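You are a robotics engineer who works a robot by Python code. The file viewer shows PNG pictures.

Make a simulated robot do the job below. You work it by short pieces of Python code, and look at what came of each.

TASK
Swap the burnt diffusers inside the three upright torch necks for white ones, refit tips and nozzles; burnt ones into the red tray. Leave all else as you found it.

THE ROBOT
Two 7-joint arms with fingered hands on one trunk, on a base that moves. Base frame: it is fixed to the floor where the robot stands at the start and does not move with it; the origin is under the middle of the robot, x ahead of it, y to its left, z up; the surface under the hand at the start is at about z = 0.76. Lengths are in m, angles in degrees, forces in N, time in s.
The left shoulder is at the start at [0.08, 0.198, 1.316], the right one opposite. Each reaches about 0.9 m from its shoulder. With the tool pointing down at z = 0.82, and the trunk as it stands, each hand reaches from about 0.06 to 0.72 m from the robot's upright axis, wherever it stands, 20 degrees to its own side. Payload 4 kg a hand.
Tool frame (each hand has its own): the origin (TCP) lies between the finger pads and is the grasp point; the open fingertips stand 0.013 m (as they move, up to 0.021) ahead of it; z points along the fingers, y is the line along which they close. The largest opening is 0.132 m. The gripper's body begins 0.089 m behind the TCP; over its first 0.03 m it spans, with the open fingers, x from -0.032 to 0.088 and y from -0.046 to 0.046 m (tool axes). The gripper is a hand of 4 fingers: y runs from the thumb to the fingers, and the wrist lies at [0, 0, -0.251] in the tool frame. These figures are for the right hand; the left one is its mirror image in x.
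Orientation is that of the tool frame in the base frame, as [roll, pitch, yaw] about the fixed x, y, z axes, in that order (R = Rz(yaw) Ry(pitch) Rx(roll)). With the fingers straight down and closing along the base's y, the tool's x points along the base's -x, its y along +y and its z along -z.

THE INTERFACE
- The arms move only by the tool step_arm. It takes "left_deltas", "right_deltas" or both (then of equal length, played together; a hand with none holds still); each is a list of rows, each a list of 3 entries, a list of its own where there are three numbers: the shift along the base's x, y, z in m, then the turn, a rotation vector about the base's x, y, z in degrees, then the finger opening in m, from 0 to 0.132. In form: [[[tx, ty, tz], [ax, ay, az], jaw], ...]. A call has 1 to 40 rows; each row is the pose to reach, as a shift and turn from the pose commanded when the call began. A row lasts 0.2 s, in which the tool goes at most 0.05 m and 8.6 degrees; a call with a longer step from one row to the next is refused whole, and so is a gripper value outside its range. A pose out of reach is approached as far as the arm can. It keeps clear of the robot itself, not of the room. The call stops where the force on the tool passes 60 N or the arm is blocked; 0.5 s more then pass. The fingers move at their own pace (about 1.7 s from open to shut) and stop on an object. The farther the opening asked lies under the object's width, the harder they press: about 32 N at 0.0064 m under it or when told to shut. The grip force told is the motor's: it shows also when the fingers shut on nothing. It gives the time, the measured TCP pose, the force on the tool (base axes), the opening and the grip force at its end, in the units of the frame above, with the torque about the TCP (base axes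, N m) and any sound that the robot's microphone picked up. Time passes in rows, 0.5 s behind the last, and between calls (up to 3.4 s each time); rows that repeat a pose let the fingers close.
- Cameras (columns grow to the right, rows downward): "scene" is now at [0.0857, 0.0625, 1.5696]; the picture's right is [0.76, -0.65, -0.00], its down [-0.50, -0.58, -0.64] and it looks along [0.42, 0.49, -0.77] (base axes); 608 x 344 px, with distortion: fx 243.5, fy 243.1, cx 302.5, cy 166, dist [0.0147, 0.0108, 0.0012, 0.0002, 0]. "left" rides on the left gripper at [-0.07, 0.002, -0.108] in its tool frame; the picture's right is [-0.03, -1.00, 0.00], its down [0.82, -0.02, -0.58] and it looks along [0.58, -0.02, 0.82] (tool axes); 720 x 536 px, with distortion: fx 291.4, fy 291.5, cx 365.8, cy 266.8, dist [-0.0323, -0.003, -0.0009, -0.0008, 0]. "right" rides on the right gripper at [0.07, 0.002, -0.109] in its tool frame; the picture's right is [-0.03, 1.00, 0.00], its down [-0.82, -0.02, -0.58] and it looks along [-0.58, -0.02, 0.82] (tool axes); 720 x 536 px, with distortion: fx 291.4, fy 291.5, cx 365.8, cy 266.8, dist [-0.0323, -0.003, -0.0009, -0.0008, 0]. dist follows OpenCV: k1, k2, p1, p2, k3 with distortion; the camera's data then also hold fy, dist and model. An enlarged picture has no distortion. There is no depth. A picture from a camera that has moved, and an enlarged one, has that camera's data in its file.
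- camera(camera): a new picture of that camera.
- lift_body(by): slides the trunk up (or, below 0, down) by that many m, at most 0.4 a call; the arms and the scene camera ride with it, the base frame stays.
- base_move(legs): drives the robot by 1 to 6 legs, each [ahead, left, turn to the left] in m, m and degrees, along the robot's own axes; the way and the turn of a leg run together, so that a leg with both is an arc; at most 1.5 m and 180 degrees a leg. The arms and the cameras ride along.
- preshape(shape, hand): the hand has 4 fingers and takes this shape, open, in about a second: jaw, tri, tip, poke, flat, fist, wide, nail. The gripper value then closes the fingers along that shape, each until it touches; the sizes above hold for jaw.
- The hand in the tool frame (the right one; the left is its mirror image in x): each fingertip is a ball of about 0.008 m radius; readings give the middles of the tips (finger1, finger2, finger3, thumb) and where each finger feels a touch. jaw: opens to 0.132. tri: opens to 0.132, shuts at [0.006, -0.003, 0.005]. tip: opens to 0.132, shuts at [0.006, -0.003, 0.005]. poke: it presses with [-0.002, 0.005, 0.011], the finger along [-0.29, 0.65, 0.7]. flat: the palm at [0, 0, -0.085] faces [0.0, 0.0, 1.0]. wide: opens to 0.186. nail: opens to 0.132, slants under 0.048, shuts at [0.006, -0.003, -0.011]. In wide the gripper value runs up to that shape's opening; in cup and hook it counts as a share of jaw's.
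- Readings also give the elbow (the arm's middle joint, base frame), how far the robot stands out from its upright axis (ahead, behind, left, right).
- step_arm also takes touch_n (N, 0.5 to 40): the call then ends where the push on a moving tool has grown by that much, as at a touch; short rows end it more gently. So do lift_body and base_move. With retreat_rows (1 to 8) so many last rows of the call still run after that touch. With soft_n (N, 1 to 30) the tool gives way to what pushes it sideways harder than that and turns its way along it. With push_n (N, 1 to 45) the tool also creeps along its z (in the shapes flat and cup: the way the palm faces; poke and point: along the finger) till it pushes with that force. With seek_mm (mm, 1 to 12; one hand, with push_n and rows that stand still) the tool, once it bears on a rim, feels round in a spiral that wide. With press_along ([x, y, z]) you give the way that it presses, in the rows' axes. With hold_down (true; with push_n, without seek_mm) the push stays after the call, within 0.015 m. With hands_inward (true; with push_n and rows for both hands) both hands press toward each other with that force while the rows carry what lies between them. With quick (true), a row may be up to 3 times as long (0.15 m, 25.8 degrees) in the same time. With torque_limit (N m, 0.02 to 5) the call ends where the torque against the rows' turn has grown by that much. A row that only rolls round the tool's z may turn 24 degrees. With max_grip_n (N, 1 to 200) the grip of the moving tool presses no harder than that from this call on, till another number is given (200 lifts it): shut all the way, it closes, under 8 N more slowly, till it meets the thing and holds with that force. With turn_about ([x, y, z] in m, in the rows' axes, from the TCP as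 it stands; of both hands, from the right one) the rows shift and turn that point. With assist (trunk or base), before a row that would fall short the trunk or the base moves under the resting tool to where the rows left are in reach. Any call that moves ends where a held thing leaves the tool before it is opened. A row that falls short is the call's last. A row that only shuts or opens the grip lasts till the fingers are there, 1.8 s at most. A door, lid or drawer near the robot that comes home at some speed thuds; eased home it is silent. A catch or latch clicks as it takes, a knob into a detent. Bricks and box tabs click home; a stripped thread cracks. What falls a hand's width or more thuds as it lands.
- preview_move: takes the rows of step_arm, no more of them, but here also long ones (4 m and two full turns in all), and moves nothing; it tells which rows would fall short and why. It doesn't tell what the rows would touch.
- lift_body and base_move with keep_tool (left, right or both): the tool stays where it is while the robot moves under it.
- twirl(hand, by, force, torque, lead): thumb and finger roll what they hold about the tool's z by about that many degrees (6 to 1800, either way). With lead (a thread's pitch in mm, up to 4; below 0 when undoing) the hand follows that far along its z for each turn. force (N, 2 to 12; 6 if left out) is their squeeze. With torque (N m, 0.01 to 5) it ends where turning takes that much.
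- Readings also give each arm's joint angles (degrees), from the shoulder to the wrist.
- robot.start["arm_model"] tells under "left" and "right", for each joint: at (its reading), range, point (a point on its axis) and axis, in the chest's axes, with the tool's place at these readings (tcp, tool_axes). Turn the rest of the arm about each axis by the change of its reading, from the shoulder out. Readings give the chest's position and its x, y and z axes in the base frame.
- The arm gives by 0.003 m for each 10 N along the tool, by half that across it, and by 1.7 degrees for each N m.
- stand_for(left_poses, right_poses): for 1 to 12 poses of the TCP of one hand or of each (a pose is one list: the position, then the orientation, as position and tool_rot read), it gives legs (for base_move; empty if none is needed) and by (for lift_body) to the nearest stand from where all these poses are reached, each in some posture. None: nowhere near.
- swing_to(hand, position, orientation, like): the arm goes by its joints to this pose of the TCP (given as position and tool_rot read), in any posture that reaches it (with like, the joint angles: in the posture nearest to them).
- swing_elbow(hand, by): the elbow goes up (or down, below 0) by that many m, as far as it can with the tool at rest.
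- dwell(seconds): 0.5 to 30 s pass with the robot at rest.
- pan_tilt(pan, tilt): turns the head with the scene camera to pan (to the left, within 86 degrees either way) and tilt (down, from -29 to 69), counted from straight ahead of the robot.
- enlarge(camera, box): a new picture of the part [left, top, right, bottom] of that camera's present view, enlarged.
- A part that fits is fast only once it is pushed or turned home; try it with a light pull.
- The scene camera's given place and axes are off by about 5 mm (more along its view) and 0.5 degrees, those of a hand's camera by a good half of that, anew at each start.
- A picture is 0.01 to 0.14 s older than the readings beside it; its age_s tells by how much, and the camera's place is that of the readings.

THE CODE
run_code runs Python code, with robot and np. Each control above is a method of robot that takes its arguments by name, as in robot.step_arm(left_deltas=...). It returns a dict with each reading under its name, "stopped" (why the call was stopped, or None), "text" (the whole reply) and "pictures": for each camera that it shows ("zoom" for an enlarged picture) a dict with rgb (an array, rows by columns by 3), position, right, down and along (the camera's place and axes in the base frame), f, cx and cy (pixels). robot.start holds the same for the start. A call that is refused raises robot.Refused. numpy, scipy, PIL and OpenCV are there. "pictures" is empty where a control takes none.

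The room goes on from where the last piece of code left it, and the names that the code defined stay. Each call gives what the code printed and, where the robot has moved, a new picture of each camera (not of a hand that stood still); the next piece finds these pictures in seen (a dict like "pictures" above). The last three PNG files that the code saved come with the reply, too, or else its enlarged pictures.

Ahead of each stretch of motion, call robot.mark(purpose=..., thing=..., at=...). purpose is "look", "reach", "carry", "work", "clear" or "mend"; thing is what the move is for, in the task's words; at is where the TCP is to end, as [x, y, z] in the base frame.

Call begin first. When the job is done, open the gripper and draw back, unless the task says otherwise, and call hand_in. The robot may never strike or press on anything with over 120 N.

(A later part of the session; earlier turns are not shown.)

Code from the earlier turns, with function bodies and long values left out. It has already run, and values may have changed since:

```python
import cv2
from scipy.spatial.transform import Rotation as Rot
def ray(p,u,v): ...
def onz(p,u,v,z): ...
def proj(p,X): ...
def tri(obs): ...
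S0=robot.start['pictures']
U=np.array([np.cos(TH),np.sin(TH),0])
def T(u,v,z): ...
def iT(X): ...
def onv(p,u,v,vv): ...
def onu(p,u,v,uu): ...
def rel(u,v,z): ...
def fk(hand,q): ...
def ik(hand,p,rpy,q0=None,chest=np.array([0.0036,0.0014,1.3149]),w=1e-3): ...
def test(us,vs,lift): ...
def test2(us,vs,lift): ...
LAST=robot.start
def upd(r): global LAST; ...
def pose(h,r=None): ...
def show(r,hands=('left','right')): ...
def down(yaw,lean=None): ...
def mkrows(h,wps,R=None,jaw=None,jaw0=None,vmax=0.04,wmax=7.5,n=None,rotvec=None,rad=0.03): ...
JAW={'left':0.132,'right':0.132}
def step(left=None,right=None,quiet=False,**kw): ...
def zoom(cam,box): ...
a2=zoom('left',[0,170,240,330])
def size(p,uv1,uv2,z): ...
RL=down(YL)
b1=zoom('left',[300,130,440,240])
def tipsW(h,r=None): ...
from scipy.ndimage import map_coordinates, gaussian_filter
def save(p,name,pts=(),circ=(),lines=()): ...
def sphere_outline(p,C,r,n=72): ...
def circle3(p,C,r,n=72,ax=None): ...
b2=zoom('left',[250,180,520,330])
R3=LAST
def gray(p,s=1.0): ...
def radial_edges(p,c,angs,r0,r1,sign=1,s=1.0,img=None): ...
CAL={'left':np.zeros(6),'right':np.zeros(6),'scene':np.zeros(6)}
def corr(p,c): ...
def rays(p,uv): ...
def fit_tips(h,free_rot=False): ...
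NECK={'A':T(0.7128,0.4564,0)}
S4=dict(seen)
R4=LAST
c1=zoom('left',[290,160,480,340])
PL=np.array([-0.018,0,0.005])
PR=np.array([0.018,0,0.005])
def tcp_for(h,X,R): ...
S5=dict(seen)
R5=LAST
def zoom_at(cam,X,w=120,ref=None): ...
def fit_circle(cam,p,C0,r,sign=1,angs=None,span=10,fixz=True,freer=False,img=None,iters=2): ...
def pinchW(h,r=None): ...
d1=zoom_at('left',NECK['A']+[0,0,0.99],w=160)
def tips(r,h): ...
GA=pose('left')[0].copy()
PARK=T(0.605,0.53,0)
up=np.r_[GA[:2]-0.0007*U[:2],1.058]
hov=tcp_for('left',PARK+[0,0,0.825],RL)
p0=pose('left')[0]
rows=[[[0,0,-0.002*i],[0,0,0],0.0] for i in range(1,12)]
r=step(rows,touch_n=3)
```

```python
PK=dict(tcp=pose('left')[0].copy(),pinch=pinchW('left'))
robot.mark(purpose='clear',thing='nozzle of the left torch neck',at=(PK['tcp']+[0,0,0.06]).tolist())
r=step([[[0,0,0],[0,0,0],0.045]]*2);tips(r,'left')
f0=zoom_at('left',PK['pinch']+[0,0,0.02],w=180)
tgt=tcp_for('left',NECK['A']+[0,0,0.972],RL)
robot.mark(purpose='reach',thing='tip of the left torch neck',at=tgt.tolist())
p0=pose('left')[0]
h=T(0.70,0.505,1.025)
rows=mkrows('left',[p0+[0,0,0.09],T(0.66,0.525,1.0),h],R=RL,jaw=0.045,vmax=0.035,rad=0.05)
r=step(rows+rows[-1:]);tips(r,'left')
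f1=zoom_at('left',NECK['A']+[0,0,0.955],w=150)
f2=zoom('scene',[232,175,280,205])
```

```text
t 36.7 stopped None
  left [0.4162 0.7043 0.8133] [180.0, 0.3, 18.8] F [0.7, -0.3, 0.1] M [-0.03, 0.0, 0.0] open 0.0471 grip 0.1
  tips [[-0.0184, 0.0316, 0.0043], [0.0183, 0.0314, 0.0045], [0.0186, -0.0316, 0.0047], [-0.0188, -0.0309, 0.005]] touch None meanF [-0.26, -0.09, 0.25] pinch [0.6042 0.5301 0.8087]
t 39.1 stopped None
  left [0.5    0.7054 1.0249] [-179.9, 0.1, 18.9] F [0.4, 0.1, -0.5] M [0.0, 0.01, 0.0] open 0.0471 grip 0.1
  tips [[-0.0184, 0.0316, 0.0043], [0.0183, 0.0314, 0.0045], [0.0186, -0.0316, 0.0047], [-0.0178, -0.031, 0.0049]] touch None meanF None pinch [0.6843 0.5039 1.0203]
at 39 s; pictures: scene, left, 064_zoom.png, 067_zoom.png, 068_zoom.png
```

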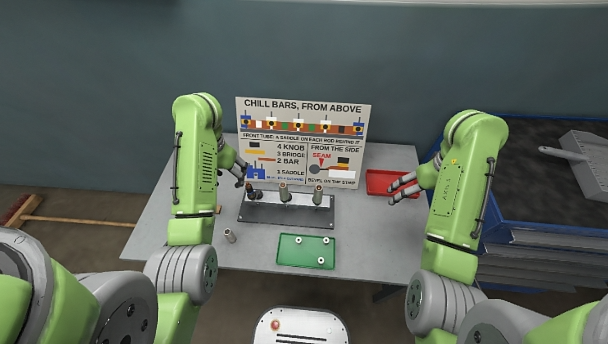

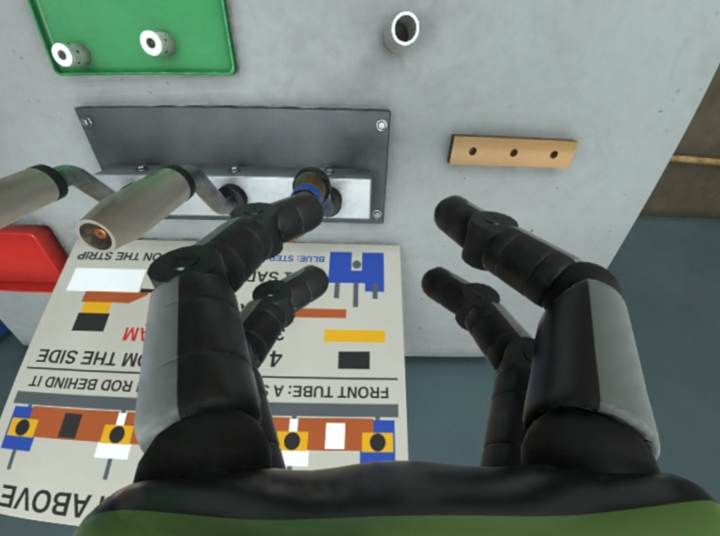

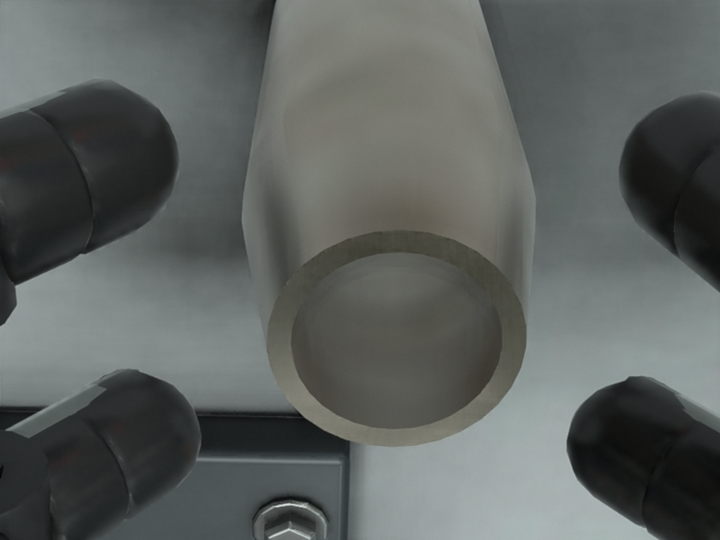

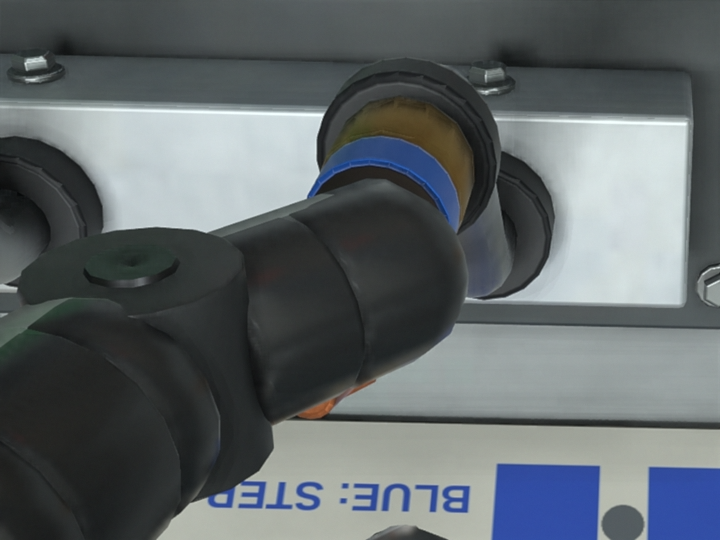

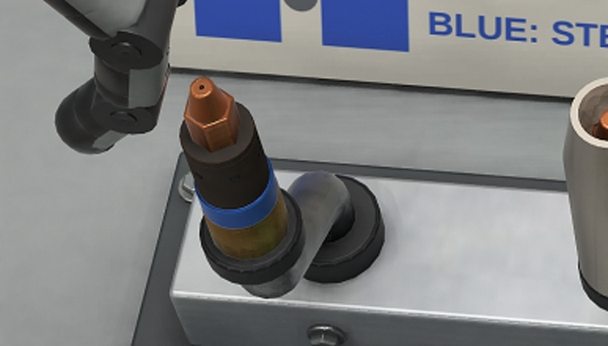

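```python
S7=dict(seen);R7=LAST
h=tcp_for('left',NECK['A']+[0,0,1.003],RL)
p0=pose('left')[0]
rows=mkrows('left',[np.r_[h[:2],1.022],h],R=RL,jaw=0.035,jaw0=0.045,vmax=0.02,rad=0.02)
r=step(rows+rows[-1:]);tips(r,'left')
g1=zoom_at('left',NECK['A']+[0,0,0.965],w=130)
```

```text
t 40.6 stopped None
  left [0.5421 0.6688 1.0082] [-179.9, 0.1, 18.9] F [-1.5, -0.3, 0.0] M [0.02, -0.03, -0.03] open 0.0355 grip 0.0
  tips [[-0.0181, 0.0255, 0.0052], [0.0177, 0.0244, 0.0055], [0.0185, -0.0255, 0.0047], [-0.0178, -0.025, 0.005]] touch None meanF None pinch [0.7123 0.4557 1.0031]
at 41 s; pictures: scene, left, 072_zoom.png
```

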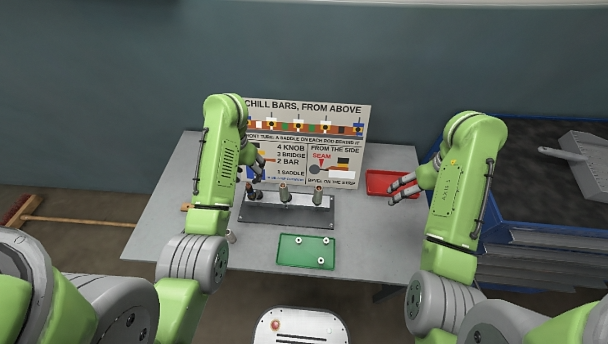

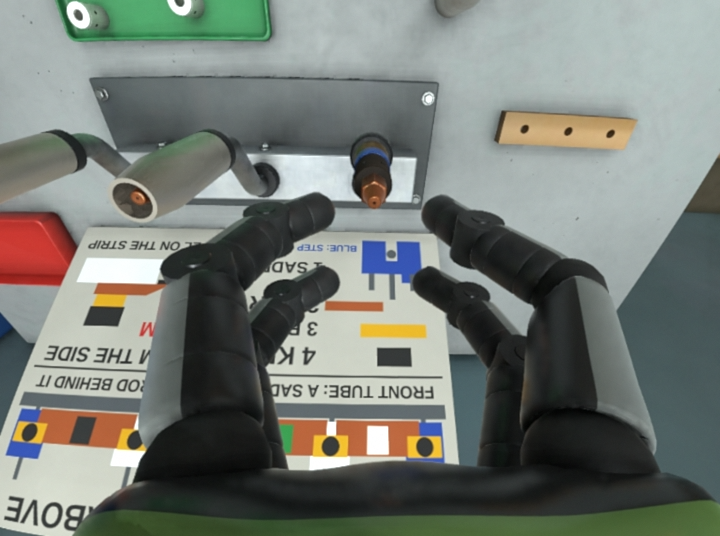

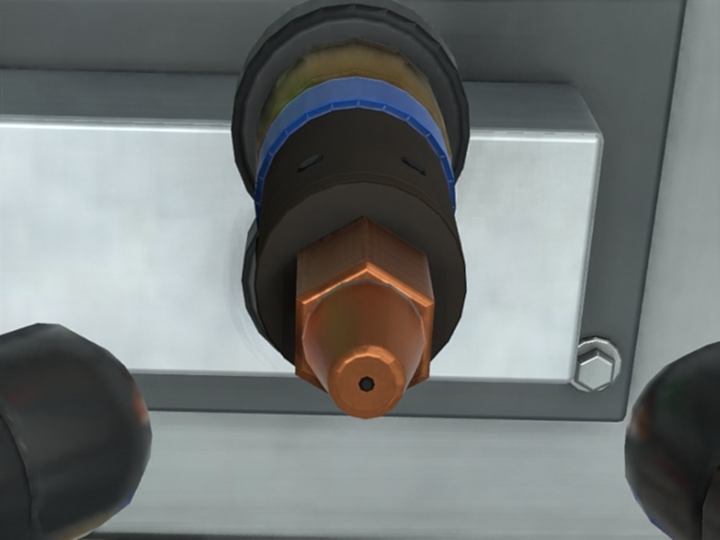

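```python
S8=dict(seen);R8=LAST
cl=lambda p:corr(p,CAL['left'])
X,e=tri([(cl(b1),320,389),(cl(a2),324,328),(cl(d1),349,258),(cl(g1),367,384),(cl(c1),352,420)]);print('tip top',iT(X),e)
print('single',iT(onz(cl(g1),367,384,X[2])))
ax=onz(cl(g1),367,384,X[2])
def z_on_axis(p,uv,ax,off):
    o,d=ray(p,*uv);P=np.r_[ax[:2],0]+off
    t=((P-o)[:2]@d[:2])/(d[:2]@d[:2]);return (o+t*d)[2]
q=cl(g1)
for af in (0.011,0.012,0.013):
    rc=af/np.sqrt(3)
    zt=z_on_axis(q,(367,265),ax,-rc*U);zb=z_on_axis(q,(365,216),ax,-rc*U)
    print(af,'hex top',zt,'bottom',zb,'AF check',size(q,(296,340),(433,340),zt))
for r_ in (0.01,0.0105):
    zt=z_on_axis(q,(362,181),ax,-r_*U);print(r_,'diff top',zt,'OD',size(q,(255,283),(466,283),zt),'bottom',z_on_axis(q,(358,108),ax,-r_*U))
print('blue top',z_on_axis(q,(358,100),ax,-0.0112*U),'blue bottom',z_on_axis(q,(357,77),ax,-0.0112*U),'brass bottom',z_on_axis(q,(357,42),ax,-0.0112*U))
# scene check
sc=dict(f2);o,d=ray(sc,200,87);sh=ax-(o+d*((ax-o)@d));sc['position']=sc['position']+sh;print('scene shift',sh)
save(f2,'cal.png',lines=[circle3(sc,np.r_[ax[:2],z],r) for z,r in ((0.990,0.003),(0.9775,0.0069),(0.965,0.0069),(0.965,0.0103),(0.943,0.0103),(0.934,0.0112),(0.912,0.0112))])
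save(g1,'cal2.png',lines=[circle3(q,np.r_[ax[:2],z],r) for z,r in ((0.990,0.003),(0.9775,0.0069),(0.965,0.0069),(0.965,0.0103),(0.943,0.0103),(0.934,0.0112),(0.912,0.0112))])
```

```text
tip top [0.7129 0.4567 0.9903] [0.0007432818904913876, 0.0008962574884053989, 0.0008914096035530345, 0.0008995896610580467, 0.00037794015779100693]
single [0.7137 0.4572 0.9903]
0.011 hex top 0.9792634451428379 bottom 0.9655809227881993 AF check 0.012292486439849905
0.012 hex top 0.980937969670707 bottom 0.967420802207765 AF check 0.012143237549251586
0.013 hex top 0.9826124941985759 bottom 0.9692606816273308 AF check 0.011993988658653334
0.01 diff top 0.9668272211908923 OD 0.02020716387315549 bottom 0.940604121367288
0.0105 diff top 0.9685388850411798 OD 0.019977120910206127 bottom 0.9426131800132493
blue top 0.9421927381502545 blue bottom 0.9322481090962962 brass bottom 0.9152204682936435
scene shift [ 0.0056 -0.0068 -0.0008]
at 41 s; pictures: cal.png, cal2.png
```

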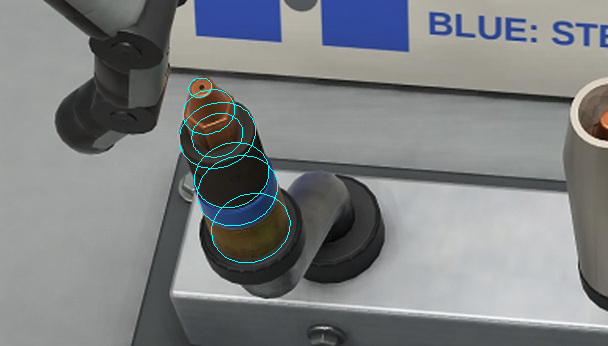

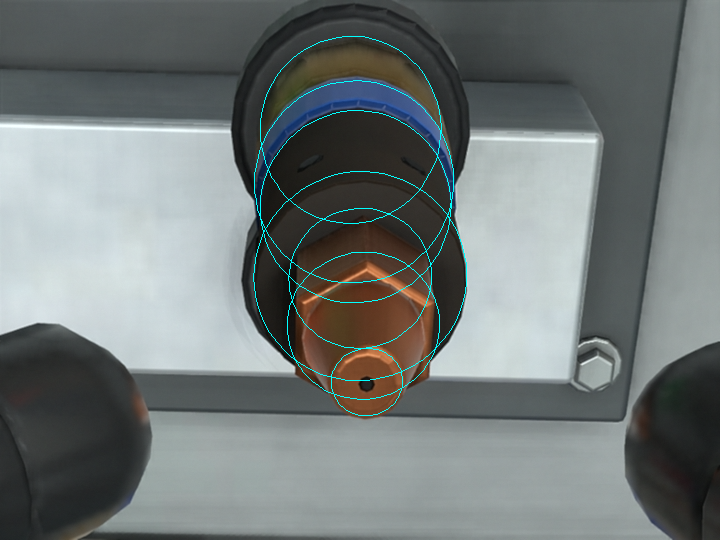

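```python
NECK['A']=T(0.7133,0.4570,0)
def goto_pinch(h,X,R,jaw,jaw0=None,via=(),vmax=0.02,hold=1,**kw):
    tg=tcp_for(h,X,R)
    rows=mkrows(h,list(via)+[tg],R=R,jaw=jaw,jaw0=jaw0,vmax=vmax,**kw)
    return rows+rows[-1:]*hold
robot.mark(purpose='reach',thing='tip of the left torch neck',at=tcp_for('left',NECK['A']+[0,0,0.976],RL).tolist())
r=step(goto_pinch('left',NECK['A']+[0,0,0.976],RL,0.022,0.035,vmax=0.012));tips(r,'left')
g2=zoom_at('left',NECK['A']+[0,0,0.975],w=130)
robot.mark(purpose='work',thing='tip of the left torch neck',at=pose('left')[0].tolist())
r=upd(robot.twirl(hand='left',by=-20,lead=-1.0,force=10));print(r['text'])
g3=zoom_at('left',NECK['A']+[0,0,0.975],w=130)
```

```text
t 42.2 stopped None
  left [0.5406 0.6725 0.9815] [-179.9, -0.3, 19.4] F [-0.5, -0.1, 0.4] M [0.02, 0.02, 0.0] open 0.0218 grip 0.0
  tips [[-0.0186, 0.02, 0.0062], [0.0179, 0.0186, 0.0048], [0.018, -0.0179, 0.0055], [-0.0186, -0.0189, 0.0049]] touch None meanF None pinch [0.7115 0.4592 0.9759]
time_s: 53.8
left_position: [0.5416, 0.6731, 0.9812]
left_tool_rot: [-179.9, -0.3, 37.6]
left_ft_force: [0.5, -0.8, -0.2]
left_mean force: [-0.52, 0.25, -1.01]
left_ft_torque: [-0.02, -0.02, 0.01]
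left_opening: 0.0105
left_finger_force: 0.0
left_shape: tip
left_fingertips: [[-0.0184, 0.013, 0.0052], [0.0185, 0.0073, 0.0043], [0.0185, -0.0078, 0.0043], [-0.0184, -0.0168, 0.005]]
left_touch: [[-0.0189, 0.0051, 0.0055], -, -, [-0.0196, -0.0088, 0.0048]]
left_joint angles: [0.7, -13.9, 67.1, 59.7, 120.0, 147.5, 48.4]
left_elbow: [0.258, 0.5738, 1.1472]
right_position: [0.6469, 0.1866, 1.0423]
right_tool_rot: [-179.9, -0.1, -161.3]
right_ft_force: [-0.3, -0.5, 0.2]
right_mean force: [0.02, -0.05, -0.12]
right_ft_torque: [-0.02, 0.02, 0.02]
right_opening: 0.132
right_finger_force: 0.2
right_shape: jaw
right_fingertips: [[0.0183, 0.0742, 0.0049], [-0.0183, 0.0738, 0.0053], [-0.0188, -0.074, 0.0048], [0.0183, -0.0748, 0.005]]
right_joint angles: [14.7, -30.6, 92.1, 54.8, 111.4, 157.7, 6.8]
right_elbow: [0.3537, 0.1625, 1.1915]
trunk travel left (down, up): [-0.793, 0.047]
robot x, y, heading: [0.1403, 0.3218, 18.8]
stands out: [0.553, 0.275, 0.275, 0.374]
chest position: [0.14, 0.3233, 1.3838]
chest axes: [[0.9471, 0.3209, -0.0019], [-0.3209, 0.9471, 0.0002], [0.0019, 0.0004, 1.0]]
head pan, tilt: [5.0, 55.0]
fingers rolled: -19.0
strokes: 1
at 54 s; pictures: scene, left, 076_zoom.png, 079_zoom.png
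```

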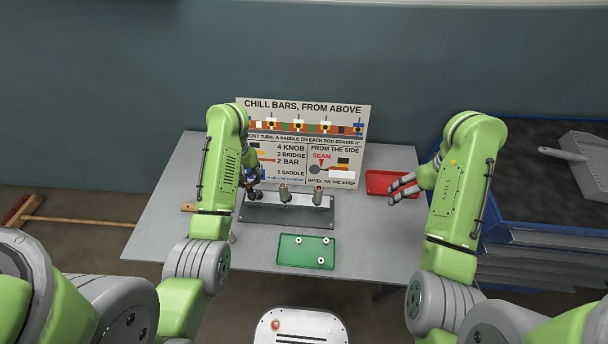

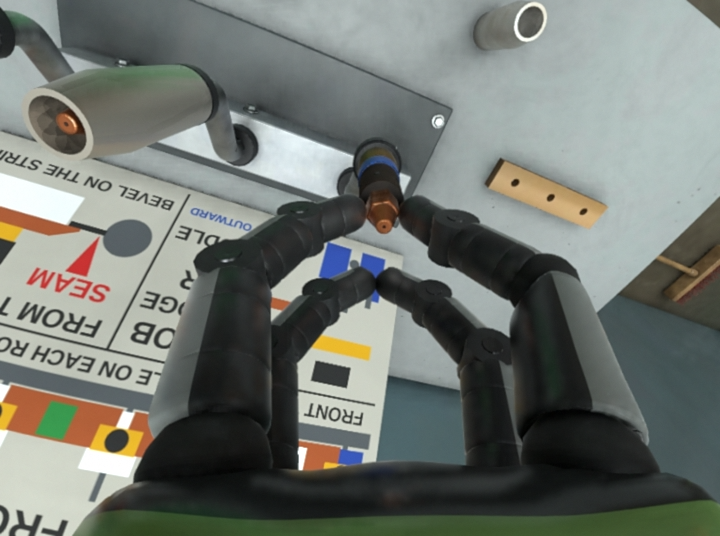

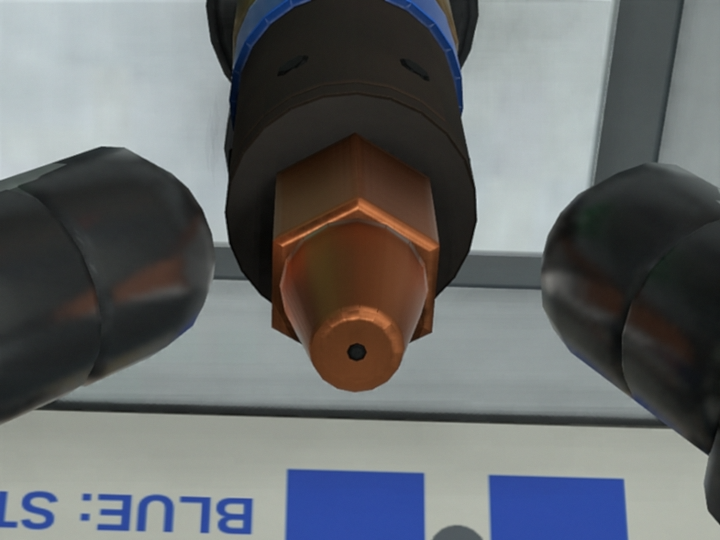

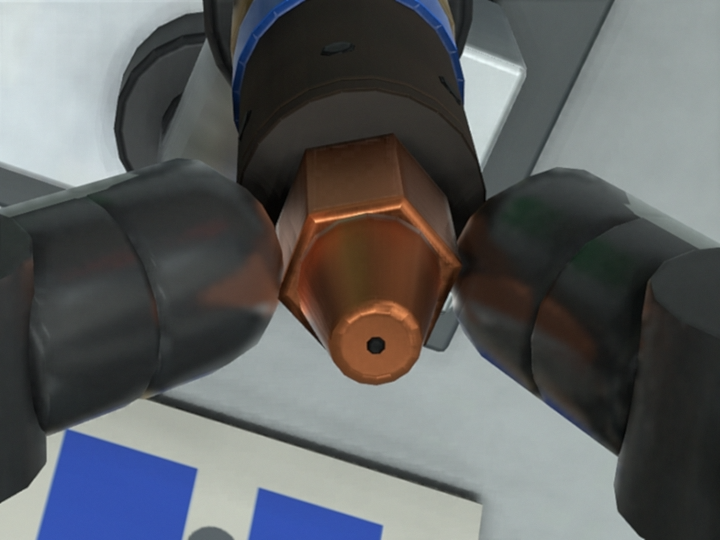

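```python
def find_hole(p,X,cam='left',rad=45):
    q=corr(p,CAL[cam]);u,v=proj(q,X)[0]
    im=np.asarray(p['rgb']).astype(float)
    cu=(im[...,0]-im[...,2]>35)&(im[...,0]>70)
    dark=(~cu).astype(np.uint8)
    n,lab,st,cen=cv2.connectedComponentsWithStats(dark,connectivity=4)
    D=np.linalg.norm(X-q['position']);A=np.pi*(0.00065*p['f']/D)**2
    best=None
    for i in range(1,n):
        a=st[i,4]
        if 0.35*A<a<3*A and im[lab==i].mean()<90:
            dd=np.hypot(*(cen[i]-[u,v]))
            if dd<rad*2 and (best is None or dd<best[0]): best=(dd,cen[i],a/A)
    return None if best is None else best[1]
def tip_xy(name,z=0.9903,cam='left',w=130):
    X=NECK[name]+[0,0,z];p=zoom_at(cam,X-[0,0,0.008],w=w);uv=find_hole(p,X,cam)
    return (None if uv is None else onz(corr(p,CAL[cam]),*uv,z)),p,uv
for p in (g1,g2,g3):
    uv=find_hole(p,NECK['A']+[0,0,0.9903]);print(uv,iT(onz(cl(p),*uv,0.9903)))
def yaw_of(h):
    R=pose(h)[1].as_matrix();return np.degrees(np.arctan2(R[1,0],R[0,0]))
def turn_rows(h,axis,dyaw,jaw,dz=0.0,shift=(0,0,0),stepdeg=8.0,jaw0=None,level=False,ramp=2):
    """rows that turn the hand by dyaw about the vertical through axis (base xy)"""
    p0,R0=pose(h);c=np.r_[axis[:2],p0[2]];rel=p0-c
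    n=max(2,int(np.ceil(abs(dyaw)/stepdeg))+ramp)
    w=np.ones(n)
    for i in range(min(ramp,n//2)): w[i]=w[-1-i]=(i+1)/(ramp+1)
    e=np.cumsum(w)/w.sum();rows=[]
    Rl=Rot.identity()
    if level: Rl=down(yaw_of(h))*R0.inv()
    for t in e:
        Rz=Rot.from_euler('z',dyaw*t,degrees=True)
        d=Rz.apply(rel)-rel+np.array(shift)*t+[0,0,dz*t]
        if level: rv=np.degrees((Rz*Rot.from_rotvec(Rl.as_rotvec()*t)).as_rotvec())
        else: rv=np.array([0,0,dyaw*t])
        j=jaw if jaw0 is None else jaw0+(jaw-jaw0)*t
        rows.append([d.tolist(),rv.tolist(),float(j)])
    return rows
robot.mark(purpose='mend',thing='tip of the left torch neck',at=tcp_for('left',NECK['A']+[0,0,0.976],RL).tolist())
JAW['left']=0.0105
rows=[[[0,0,0],[0,0,0],0.022]]+goto_pinch('left',NECK['A']+[0,0,0.976],RL,0.022,vmax=0.012,n=4)
r=step(rows);tips(r,'left')
X,p,uv=tip_xy('A');print(iT(X),uv)
```

```text
[366.2102 383.6818] [0.7137 0.4572 0.9903]
[356.3129 351.6403] [0.7123 0.4565 0.9903]
[375.565  344.9634] [0.7117 0.4567 0.9903]
t 55.4 stopped None
  left [0.542  0.6708 0.981 ] [-179.8, -0.1, 18.9] F [0.9, 0.4, -0.1] M [0.01, 0.01, 0.04] open 0.0222 grip 0.0
  tips [[-0.0178, 0.0192, 0.005], [0.0182, 0.0192, 0.0049], [0.0176, -0.0198, 0.0049], [-0.0181, -0.0192, 0.0058]] touch None meanF None pinch [0.7129 0.4578 0.9756]
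[0.7115 0.4566 0.9903] [357.0769 302.5385]
at 55 s; pictures: scene, left, 083_zoom.png
```

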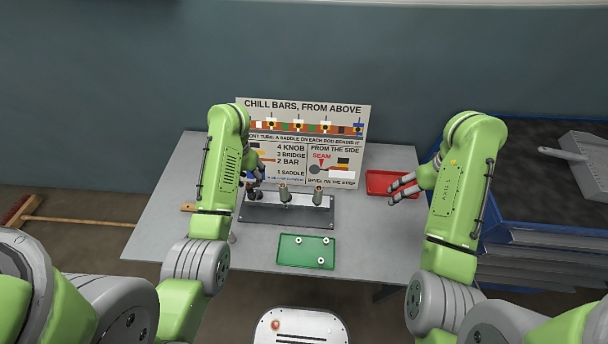

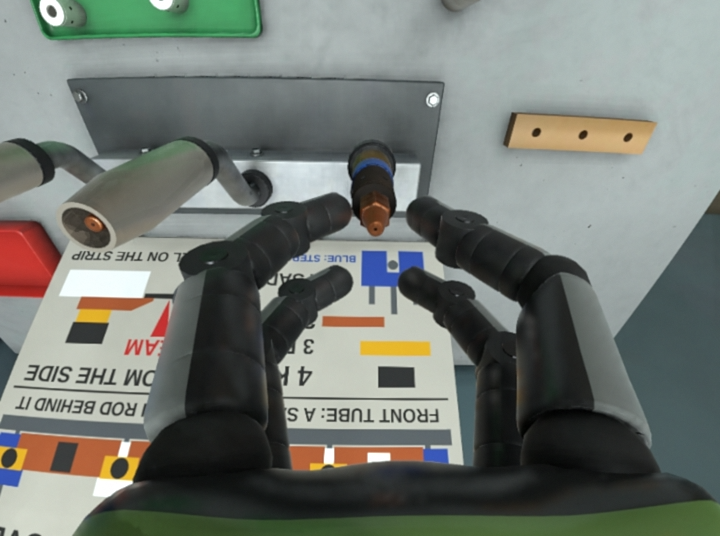

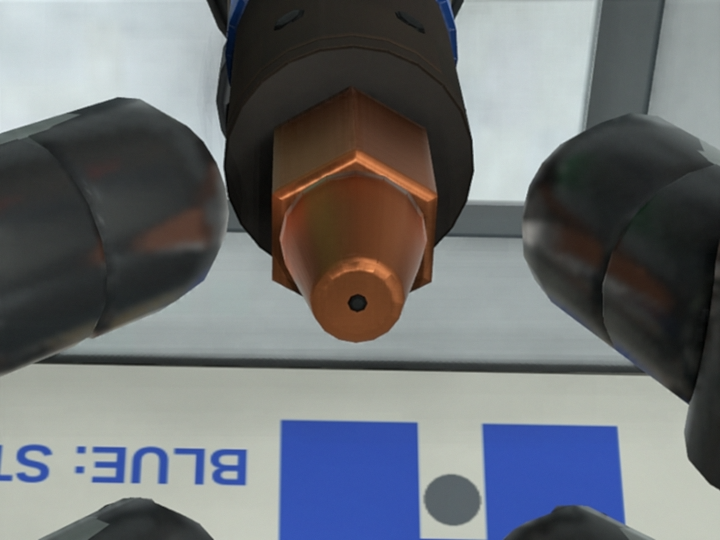

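```python
def nominal_pinch(h,r=None):
    p,R=pose(h,r);return p+R.apply(PL if h=='left' else PR)
def mpinch(h,r=None):
    r=r or LAST;p,R=pose(h,r);F=np.array(r.get(h+'_mean force') or r[h+'_ft_force']);M=np.array(r[h+'_ft_torque'])
    return M+np.cross(p-nominal_pinch(h,r),F)
d=X-nominal_pinch('left');d[2]=0;print(iT(d))
robot.mark(purpose='work',thing='tip of the left torch neck',at=(pose('left')[0]+d).tolist())
r=step([[d.tolist(),[0,0,0],0.016]]+[[d.tolist(),[0,0,0],0.0]]*3,max_grip_n=200);tips(r,'left')
X,p,uv=tip_xy('A');print(iT(X),uv,iT(nominal_pinch('left')))
```

```text
[-0.0014 -0.0013  0.    ]
t 56.9 stopped None
  left [0.5403 0.6689 0.9808] [-179.7, -0.1, 19.0] F [-2.1, 2.4, -0.6] M [0.06, 0.01, -0.02] open 0.0058 grip 32.3
  tips [[-0.0177, 0.0126, 0.0036], [0.0176, 0.0042, 0.004], [0.0187, -0.0053, 0.0035], [-0.0177, -0.0108, 0.005]] touch [[-0.0179, 0.0073, 0.0035], None, None, [-0.0171, -0.0059, 0.0053]] meanF [-0.45, 1.21, 0.52] pinch [0.7109 0.4557 0.9765]
[0.7106 0.4557 0.9903] [346.1457 290.374 ] [0.7106 0.4566 0.9758]
at 57 s; pictures: scene, left, 087_zoom.png
```

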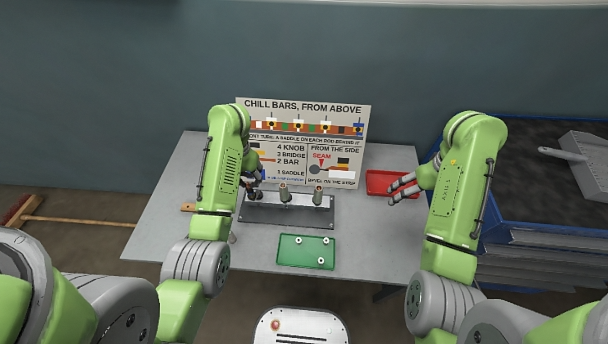

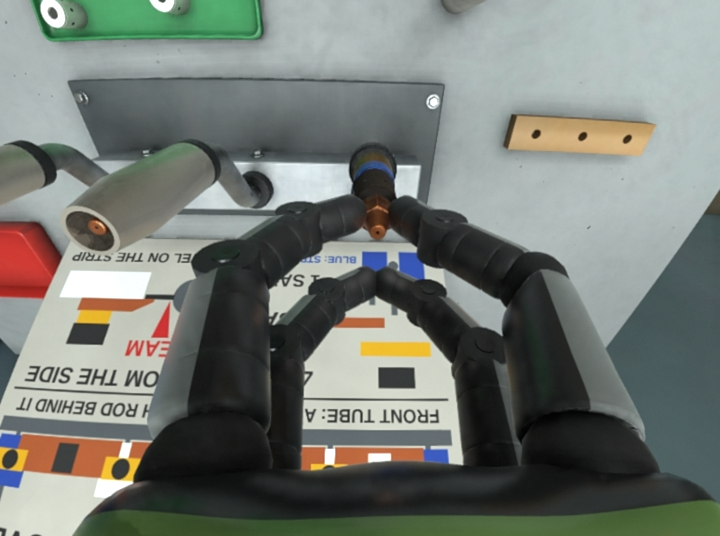

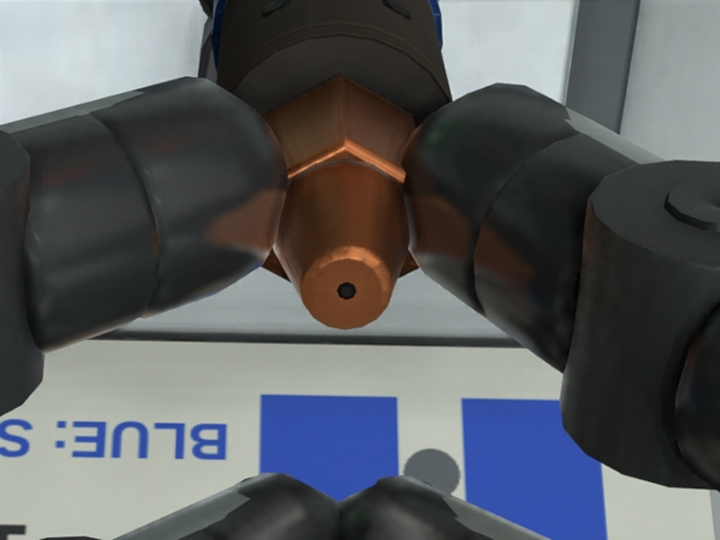

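```python
AX=(X+pinchW('left'))/2
r=step(turn_rows('left',AX,15,0.0,stepdeg=4,ramp=1),torque_limit=0.8);tips(r,'left');print('Mpinch',mpinch('left'))
X,p,uv=tip_xy('A');print(iT(X),uv,iT(nominal_pinch('left')))
```

```text
t 58.2 stopped None
  left [0.5375 0.6718 0.9801] [-179.9, 0.0, 33.5] F [-8.4, -1.9, 0.5] M [0.07, 0.06, -0.16] open 0.0058 grip 31.9
  tips [[-0.0177, 0.0113, 0.0031], [0.0176, 0.0042, 0.004], [0.0187, -0.0053, 0.0035], [-0.0165, -0.0089, 0.0038]] touch [[-0.0174, 0.0073, 0.0027], None, None, [-0.0161, -0.0047, 0.0037]] meanF None pinch [0.7107 0.4548 0.9766]
Mpinch [ 0.0845  0.0105 -0.1051]
[0.7117 0.4568 0.9903] [366.2991 303.3291] [0.7095 0.4557 0.9751]
at 58 s; pictures: scene, left, 091_zoom.png
```

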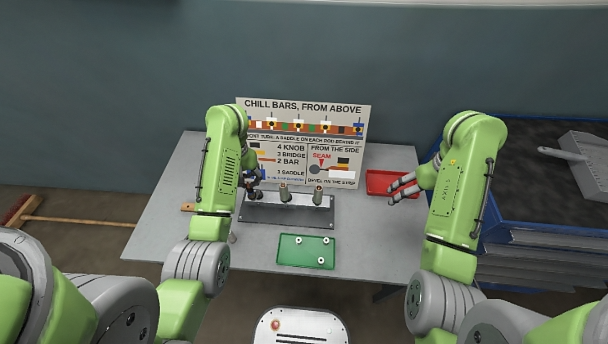

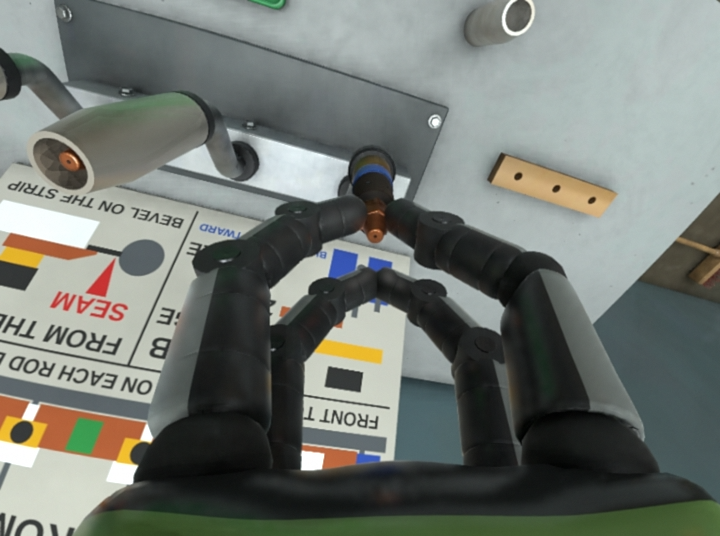

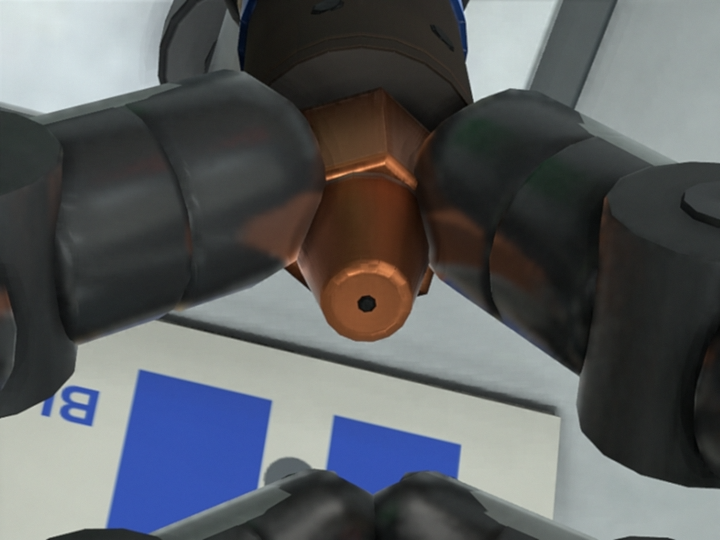

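```python
xh=pose('left')[1].apply([1,0,0]);xh[2]=0
d=0.0022*xh
r=step([[(d*t).tolist(),[0,0,0],0.0] for t in (0.5,1,1,1,1)]);tips(r,'left');print('Mpinch',mpinch('left'))
X,p,uv=tip_xy('A');print(iT(X),uv,iT(nominal_pinch('left')))
```

```text
t 59.3 stopped None
  left [0.5377 0.6719 0.9801] [-179.9, 0.1, 33.6] F [-10.8, -2.7, 0.3] M [0.0, 0.05, -0.2] open 0.0058 grip 31.9
  tips [[-0.0177, 0.0113, 0.0031], [0.0176, 0.0042, 0.004], [0.0187, -0.0053, 0.0035], [-0.0165, -0.0089, 0.0038]] touch [[-0.0173, 0.0079, 0.0031], None, None, [-0.0162, -0.0054, 0.0048]] meanF [-10.59, -2.28, 0.96] pinch [0.7109 0.4548 0.9767]
Mpinch [ 0.0209 -0.017  -0.1287]
[0.7115 0.4569 0.9903] [368.3447 304.4553] [0.7097 0.4557 0.9751]
at 59 s; pictures: scene, 095_zoom.png
```

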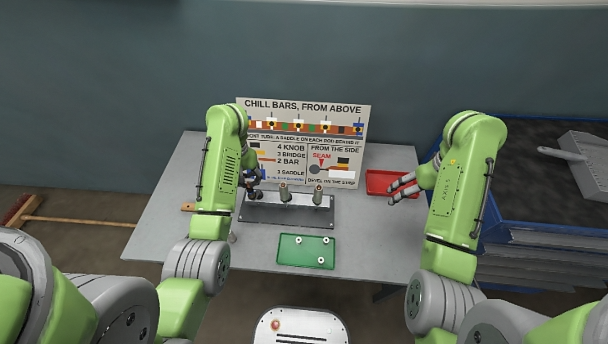

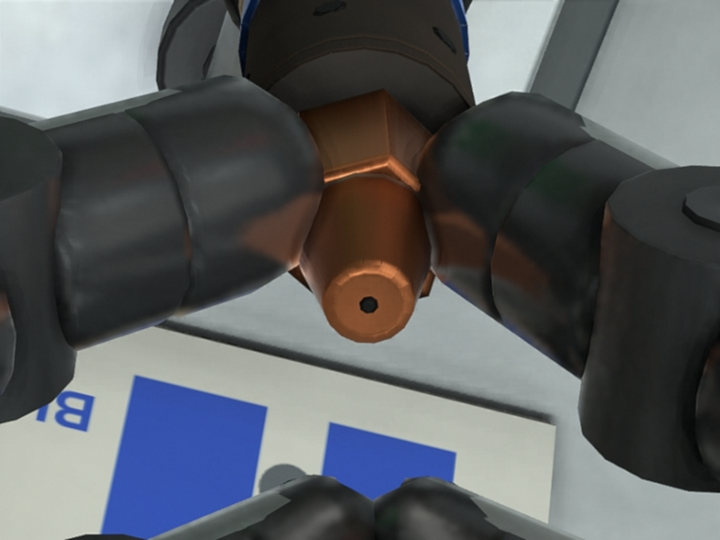

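```python
AX=X.copy()
r=step((lambda R_:R_+R_[-1:]*2)(turn_rows('left',AX,15,0.0,stepdeg=4,ramp=1)),torque_limit=0.8);tips(r,'left');print('Mpinch',mpinch('left'));print([ (k,r[k]) for k in r if 'sound' in k or 'heard' in k])
X,p,uv=tip_xy('A');print(iT(X),uv,iT(nominal_pinch('left')))
```

```text
t 60.8 stopped None
  left [0.5346 0.6741 0.9807] [179.9, -0.1, 48.6] F [-9.3, -1.2, 1.3] M [0.03, 0.08, -0.18] open 0.0058 grip 31.3
  tips [[-0.0177, 0.0113, 0.0031], [0.0176, 0.0042, 0.004], [0.0187, -0.0053, 0.0035], [-0.0196, -0.0105, 0.0034]] touch [[-0.0167, 0.0085, 0.0027], None, None, [-0.0177, -0.0055, 0.0036]] meanF [-9.58, -2.04, 1.2] pinch [0.7089 0.4538 0.9774]
Mpinch [ 0.0565  0.0175 -0.0749]
[]
[0.7114 0.4569 0.9903] [374.6968 303.1041] [0.7093 0.4544 0.9757]
at 61 s; pictures: scene, left, 099_zoom.png
```

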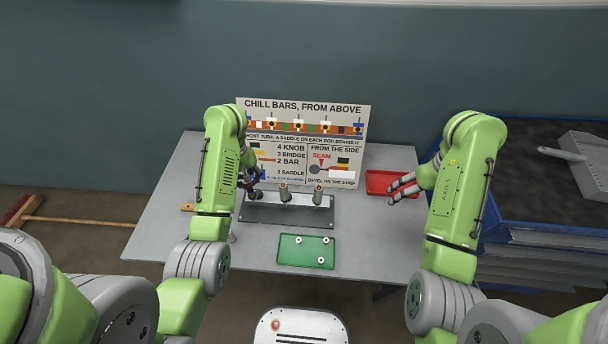

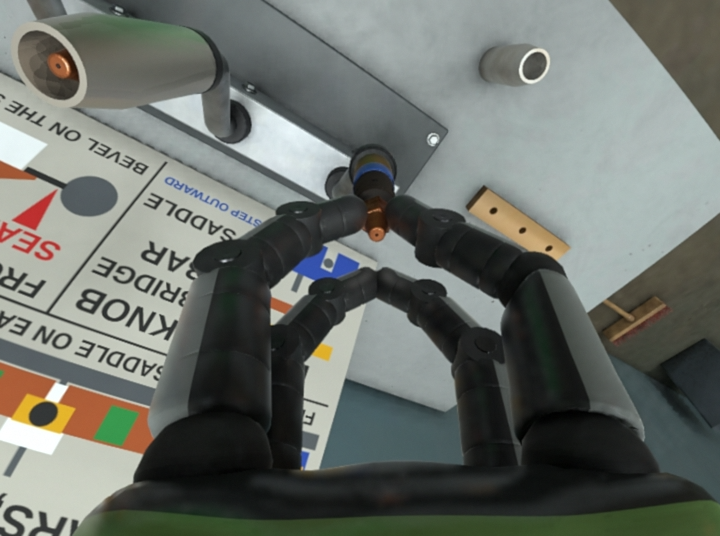

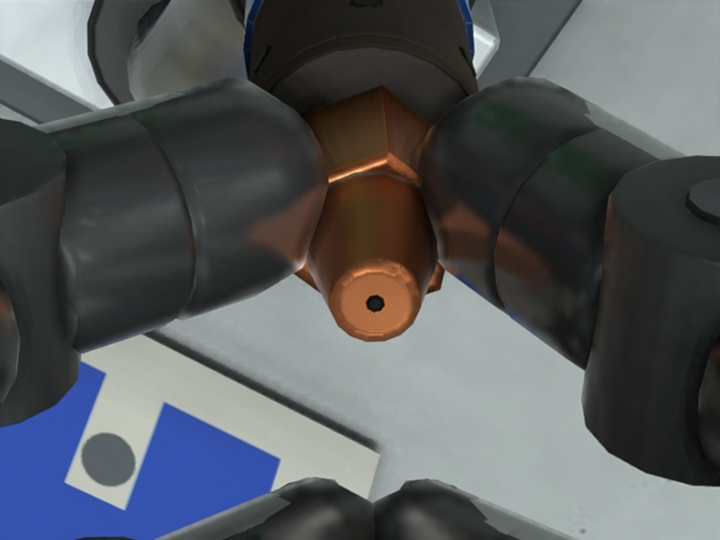

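```python
def hex_angle(p,ax,ztop,cam='left',dbg=None):
    """angle (base yaw, mod 60) of the hexagon's corners, from the near upright edges and top edges"""
    q=corr(p,CAL[cam]);im=np.asarray(p['rgb']).astype(float)
    g=gaussian_filter(im.sum(2),1.0);gy,gx=np.gradient(g)
    cu=gaussian_filter(((im[...,0]-im[...,2]>25)&(im[...,0]>50)).astype(float),1.0);cy_,cx_=np.gradient(cu)
    tc=q['position'][:2]-ax[:2];tc/=np.linalg.norm(tc);rc=0.012/np.sqrt(3);best=[]
    for a in np.arange(0,60,0.5):
        A=np.radians(a+60*np.arange(7));Vx=np.c_[ax[0]+rc*np.cos(A),ax[1]+rc*np.sin(A)]
        sc=0
        for i in range(6):
            mid=(Vx[i]+Vx[i+1])/2-ax[:2];f=(mid/np.linalg.norm(mid))@tc
            if f<0.3: continue
            for z,GX,GY,wt in ((ztop-0.0097,gx,gy,1/60.),(ztop-0.0232,cx_,cy_,6.)):
                t=np.linspace(0.08,0.92,20)[:,None];P=proj(q,np.c_[Vx[i]*(1-t)+Vx[i+1]*t,np.full(20,z)])
                e=P[-1]-P[0];nn=np.array([-e[1],e[0]])/np.linalg.norm(e);vals=[]
                for s in np.arange(-12,12.1,1):
                    Q=P+s*nn;vals.append(abs(np.mean(map_coordinates(GX,[Q[:,1],Q[:,0]],order=1)*nn[0]+map_coordinates(GY,[Q[:,1],Q[:,0]],order=1)*nn[1])))
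                sc+=wt*max(vals)*min(1,(f-0.3)/0.3)
        best.append((sc,a))
    return max(best)[1]
r=step([[[0,0,0],[0,0,0],0.024]]*2);tips(r,'left')
X,p,uv=tip_xy('A');print(iT(X),uv,iT(nominal_pinch('left')),'hex',hex_angle(p,X,0.9903),'before',hex_angle(g2,onz(cl(g2),356.3,351.6,0.9903),0.9903))
```

```text
t 62.7 stopped None
  left [0.5363 0.6748 0.9809] [-180.0, 0.0, 48.6] F [-0.5, -0.3, -0.1] M [-0.02, 0.04, 0.02] open 0.0238 grip 0.1
  tips [[-0.0177, 0.0198, 0.0052], [0.0185, 0.0187, 0.0051], [0.0182, -0.0206, 0.0053], [-0.0176, -0.02, 0.0048]] touch None meanF [-2.12, 0.11, 1.15] pinch [0.7114 0.4548 0.9759]
[0.7112 0.4557 0.9903] [364.5068 294.2398] [0.7111 0.4545 0.9759] hex 40.0 before 19.0
at 63 s; pictures: scene, left, 103_zoom.png
```

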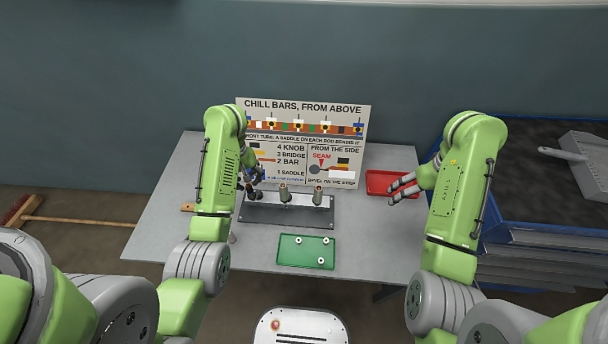

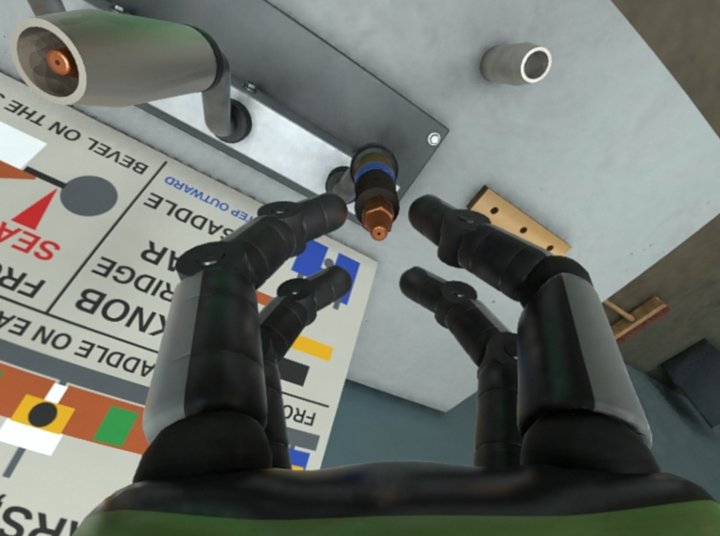

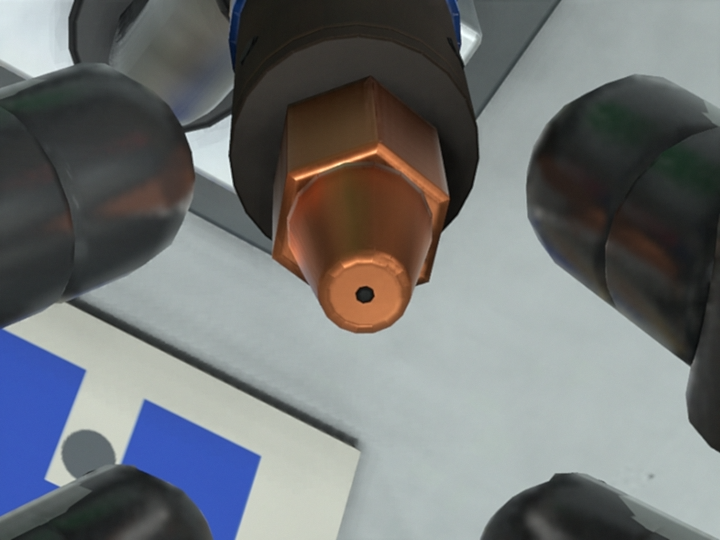

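```python
print('pinch proj',proj(cl(p),nominal_pinch('left')),proj(cl(p),tipsW('left')))
TURNED={'A':21.0}
def turn_call(h,axis,dyaw,jaw,dz=0.0,shift=(0,0,0),stepdeg=14.0,hold=1,ramp=2,jaws=None,**kw):
    """turn about the vertical through axis with turn_about"""
    p0,R0=pose(h);about=np.r_[axis[:2]-p0[:2],0.0]
    n=max(2,int(np.ceil(abs(dyaw)/stepdeg))+ramp);w=np.ones(n)
    for i in range(min(ramp,n//2)): w[i]=w[-1-i]=(i+1)/(ramp+1)
    e=np.cumsum(w)/w.sum()
    rows=[[(np.array(shift)*t+[0,0,dz*t]).tolist(),[0,0,float(dyaw*t)],float(jaw)] for t in e]
    rows+=rows[-1:]*hold
    return step(**{h:rows},turn_about=about.tolist(),**kw)
robot.mark(purpose='work',thing='tip of the left torch neck',at=tcp_for('left',X-[0,0,0.0143],down(-140)).tolist())
npn=nominal_pinch('left');sh=X-npn;sh[2]=0
try:
    r=turn_call('left',npn,-140-yaw_of('left'),0.024,shift=sh)
except robot.Refused as ex:
    print('refused',ex)
tips(LAST,'left');print(LAST['left_joint angles'])
X2,p,uv=tip_xy('A');print(iT(X2),uv,iT(nominal_pinch('left')),'hex',hex_angle(p,X2,0.9903))
```

```text
pinch proj [[344.7491 194.0388]] [[ 82.3909 190.7586]
 [115.6417 567.7037]
 [558.9446 571.955 ]
 [608.7212 205.8609]]
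refused row 2 steps farther than a row can; nothing moved
  tips [[-0.0177, 0.0198, 0.0052], [0.0185, 0.0187, 0.0051], [0.0182, -0.0206, 0.0053], [-0.0176, -0.02, 0.0048]] touch None meanF [-2.12, 0.11, 1.15] pinch [0.7114 0.4548 0.9759]
[1.3, -13.5, 64.6, 62.6, 117.9, 150.3, 56.5]
[0.7112 0.4557 0.9903] [364.4449 294.2511] [0.7111 0.4545 0.9759] hex 40.0
at 63 s; pictures: scene, 107_zoom.png
```

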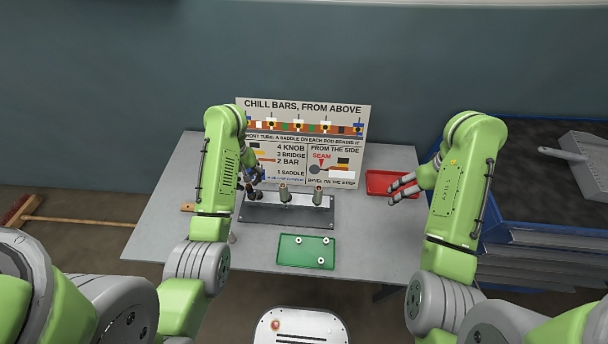

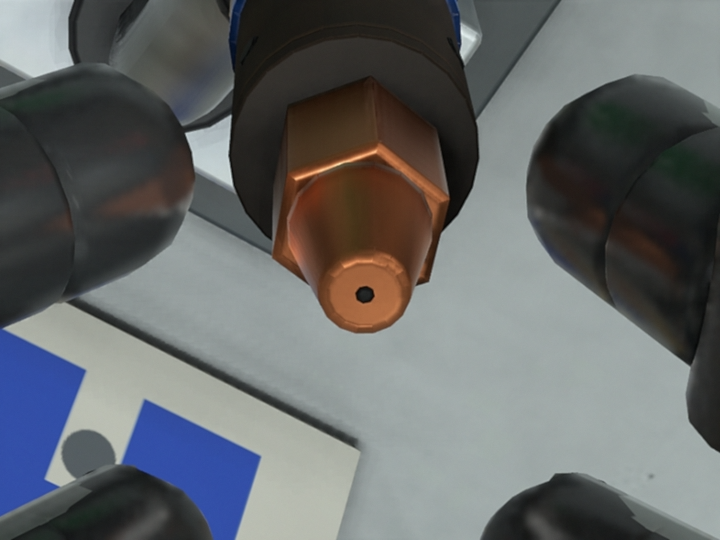

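```python
def mount(h,r,p):
    t,R=pose(h,r);B=np.stack([p['right'],p['down'],p['along']],1)
    return R.inv().apply(p['position']-t),R.inv().apply(B.T)
for n,r_,p_ in [('start',robot.start,S0['left']),('R3',R3,b2),('R4',R4,c1),('R4s',R4,S4['left']),('R5',R5,d1),('R5s',R5,S5['left']),('R7',R7,f1),('R7s',R7,S7['left']),('R8',R8,g1),('R8s',R8,S8['left']),('last',LAST,p)]:
    t,B=mount('left',r_,p_);print(n,t,B.ravel())
print(LAST['pictures'].keys())
```

```text
start [-0.0681  0.0029 -0.1077] [-0.0253 -0.9997  0.0007  0.8155 -0.021  -0.5785  0.5783 -0.0141  0.8157]
R3 [-0.0708  0.0022 -0.1071] [-0.0251 -0.9997  0.0005  0.8148 -0.0208 -0.5794  0.5791 -0.0141  0.8152]
R4 [-0.0708  0.0027 -0.1076] [-0.0263 -0.9996 -0.002   0.8159 -0.0202 -0.5778  0.5777 -0.0168  0.8161]
R4s [-0.0708  0.0027 -0.1076] [-0.0263 -0.9996 -0.002   0.8159 -0.0202 -0.5778  0.5777 -0.0168  0.8161]
R5 [-0.072   0.0015 -0.1088] [-0.0252 -0.9997  0.0005  0.8158 -0.0208 -0.578   0.5777 -0.0142  0.8162]
R5s [-0.072   0.0015 -0.1088] [-0.0252 -0.9997  0.0005  0.8158 -0.0208 -0.578   0.5777 -0.0142  0.8162]
R7 [-0.0724  0.0026 -0.1092] [-0.0245 -0.9997  0.0007  0.8159 -0.0203 -0.5777  0.5777 -0.0136  0.8162]
R7s [-0.0724  0.0026 -0.1092] [-0.0245 -0.9997  0.0007  0.8159 -0.0203 -0.5777  0.5777 -0.0136  0.8162]
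R8 [-0.0704 -0.     -0.1088] [-0.0265 -0.9997  0.0001  0.8158 -0.0217 -0.578   0.5777 -0.0153  0.8161]
R8s [-0.0704 -0.     -0.1088] [-0.0265 -0.9997  0.0001  0.8158 -0.0217 -0.578   0.5777 -0.0153  0.8161]
last [-0.0709  0.0011 -0.1062] [-0.0241 -0.9998 -0.0002  0.8165 -0.0196 -0.5771  0.5768 -0.0141  0.8167]
dict_keys([])
at 63 s; pictures: none, as the robot has not moved
```

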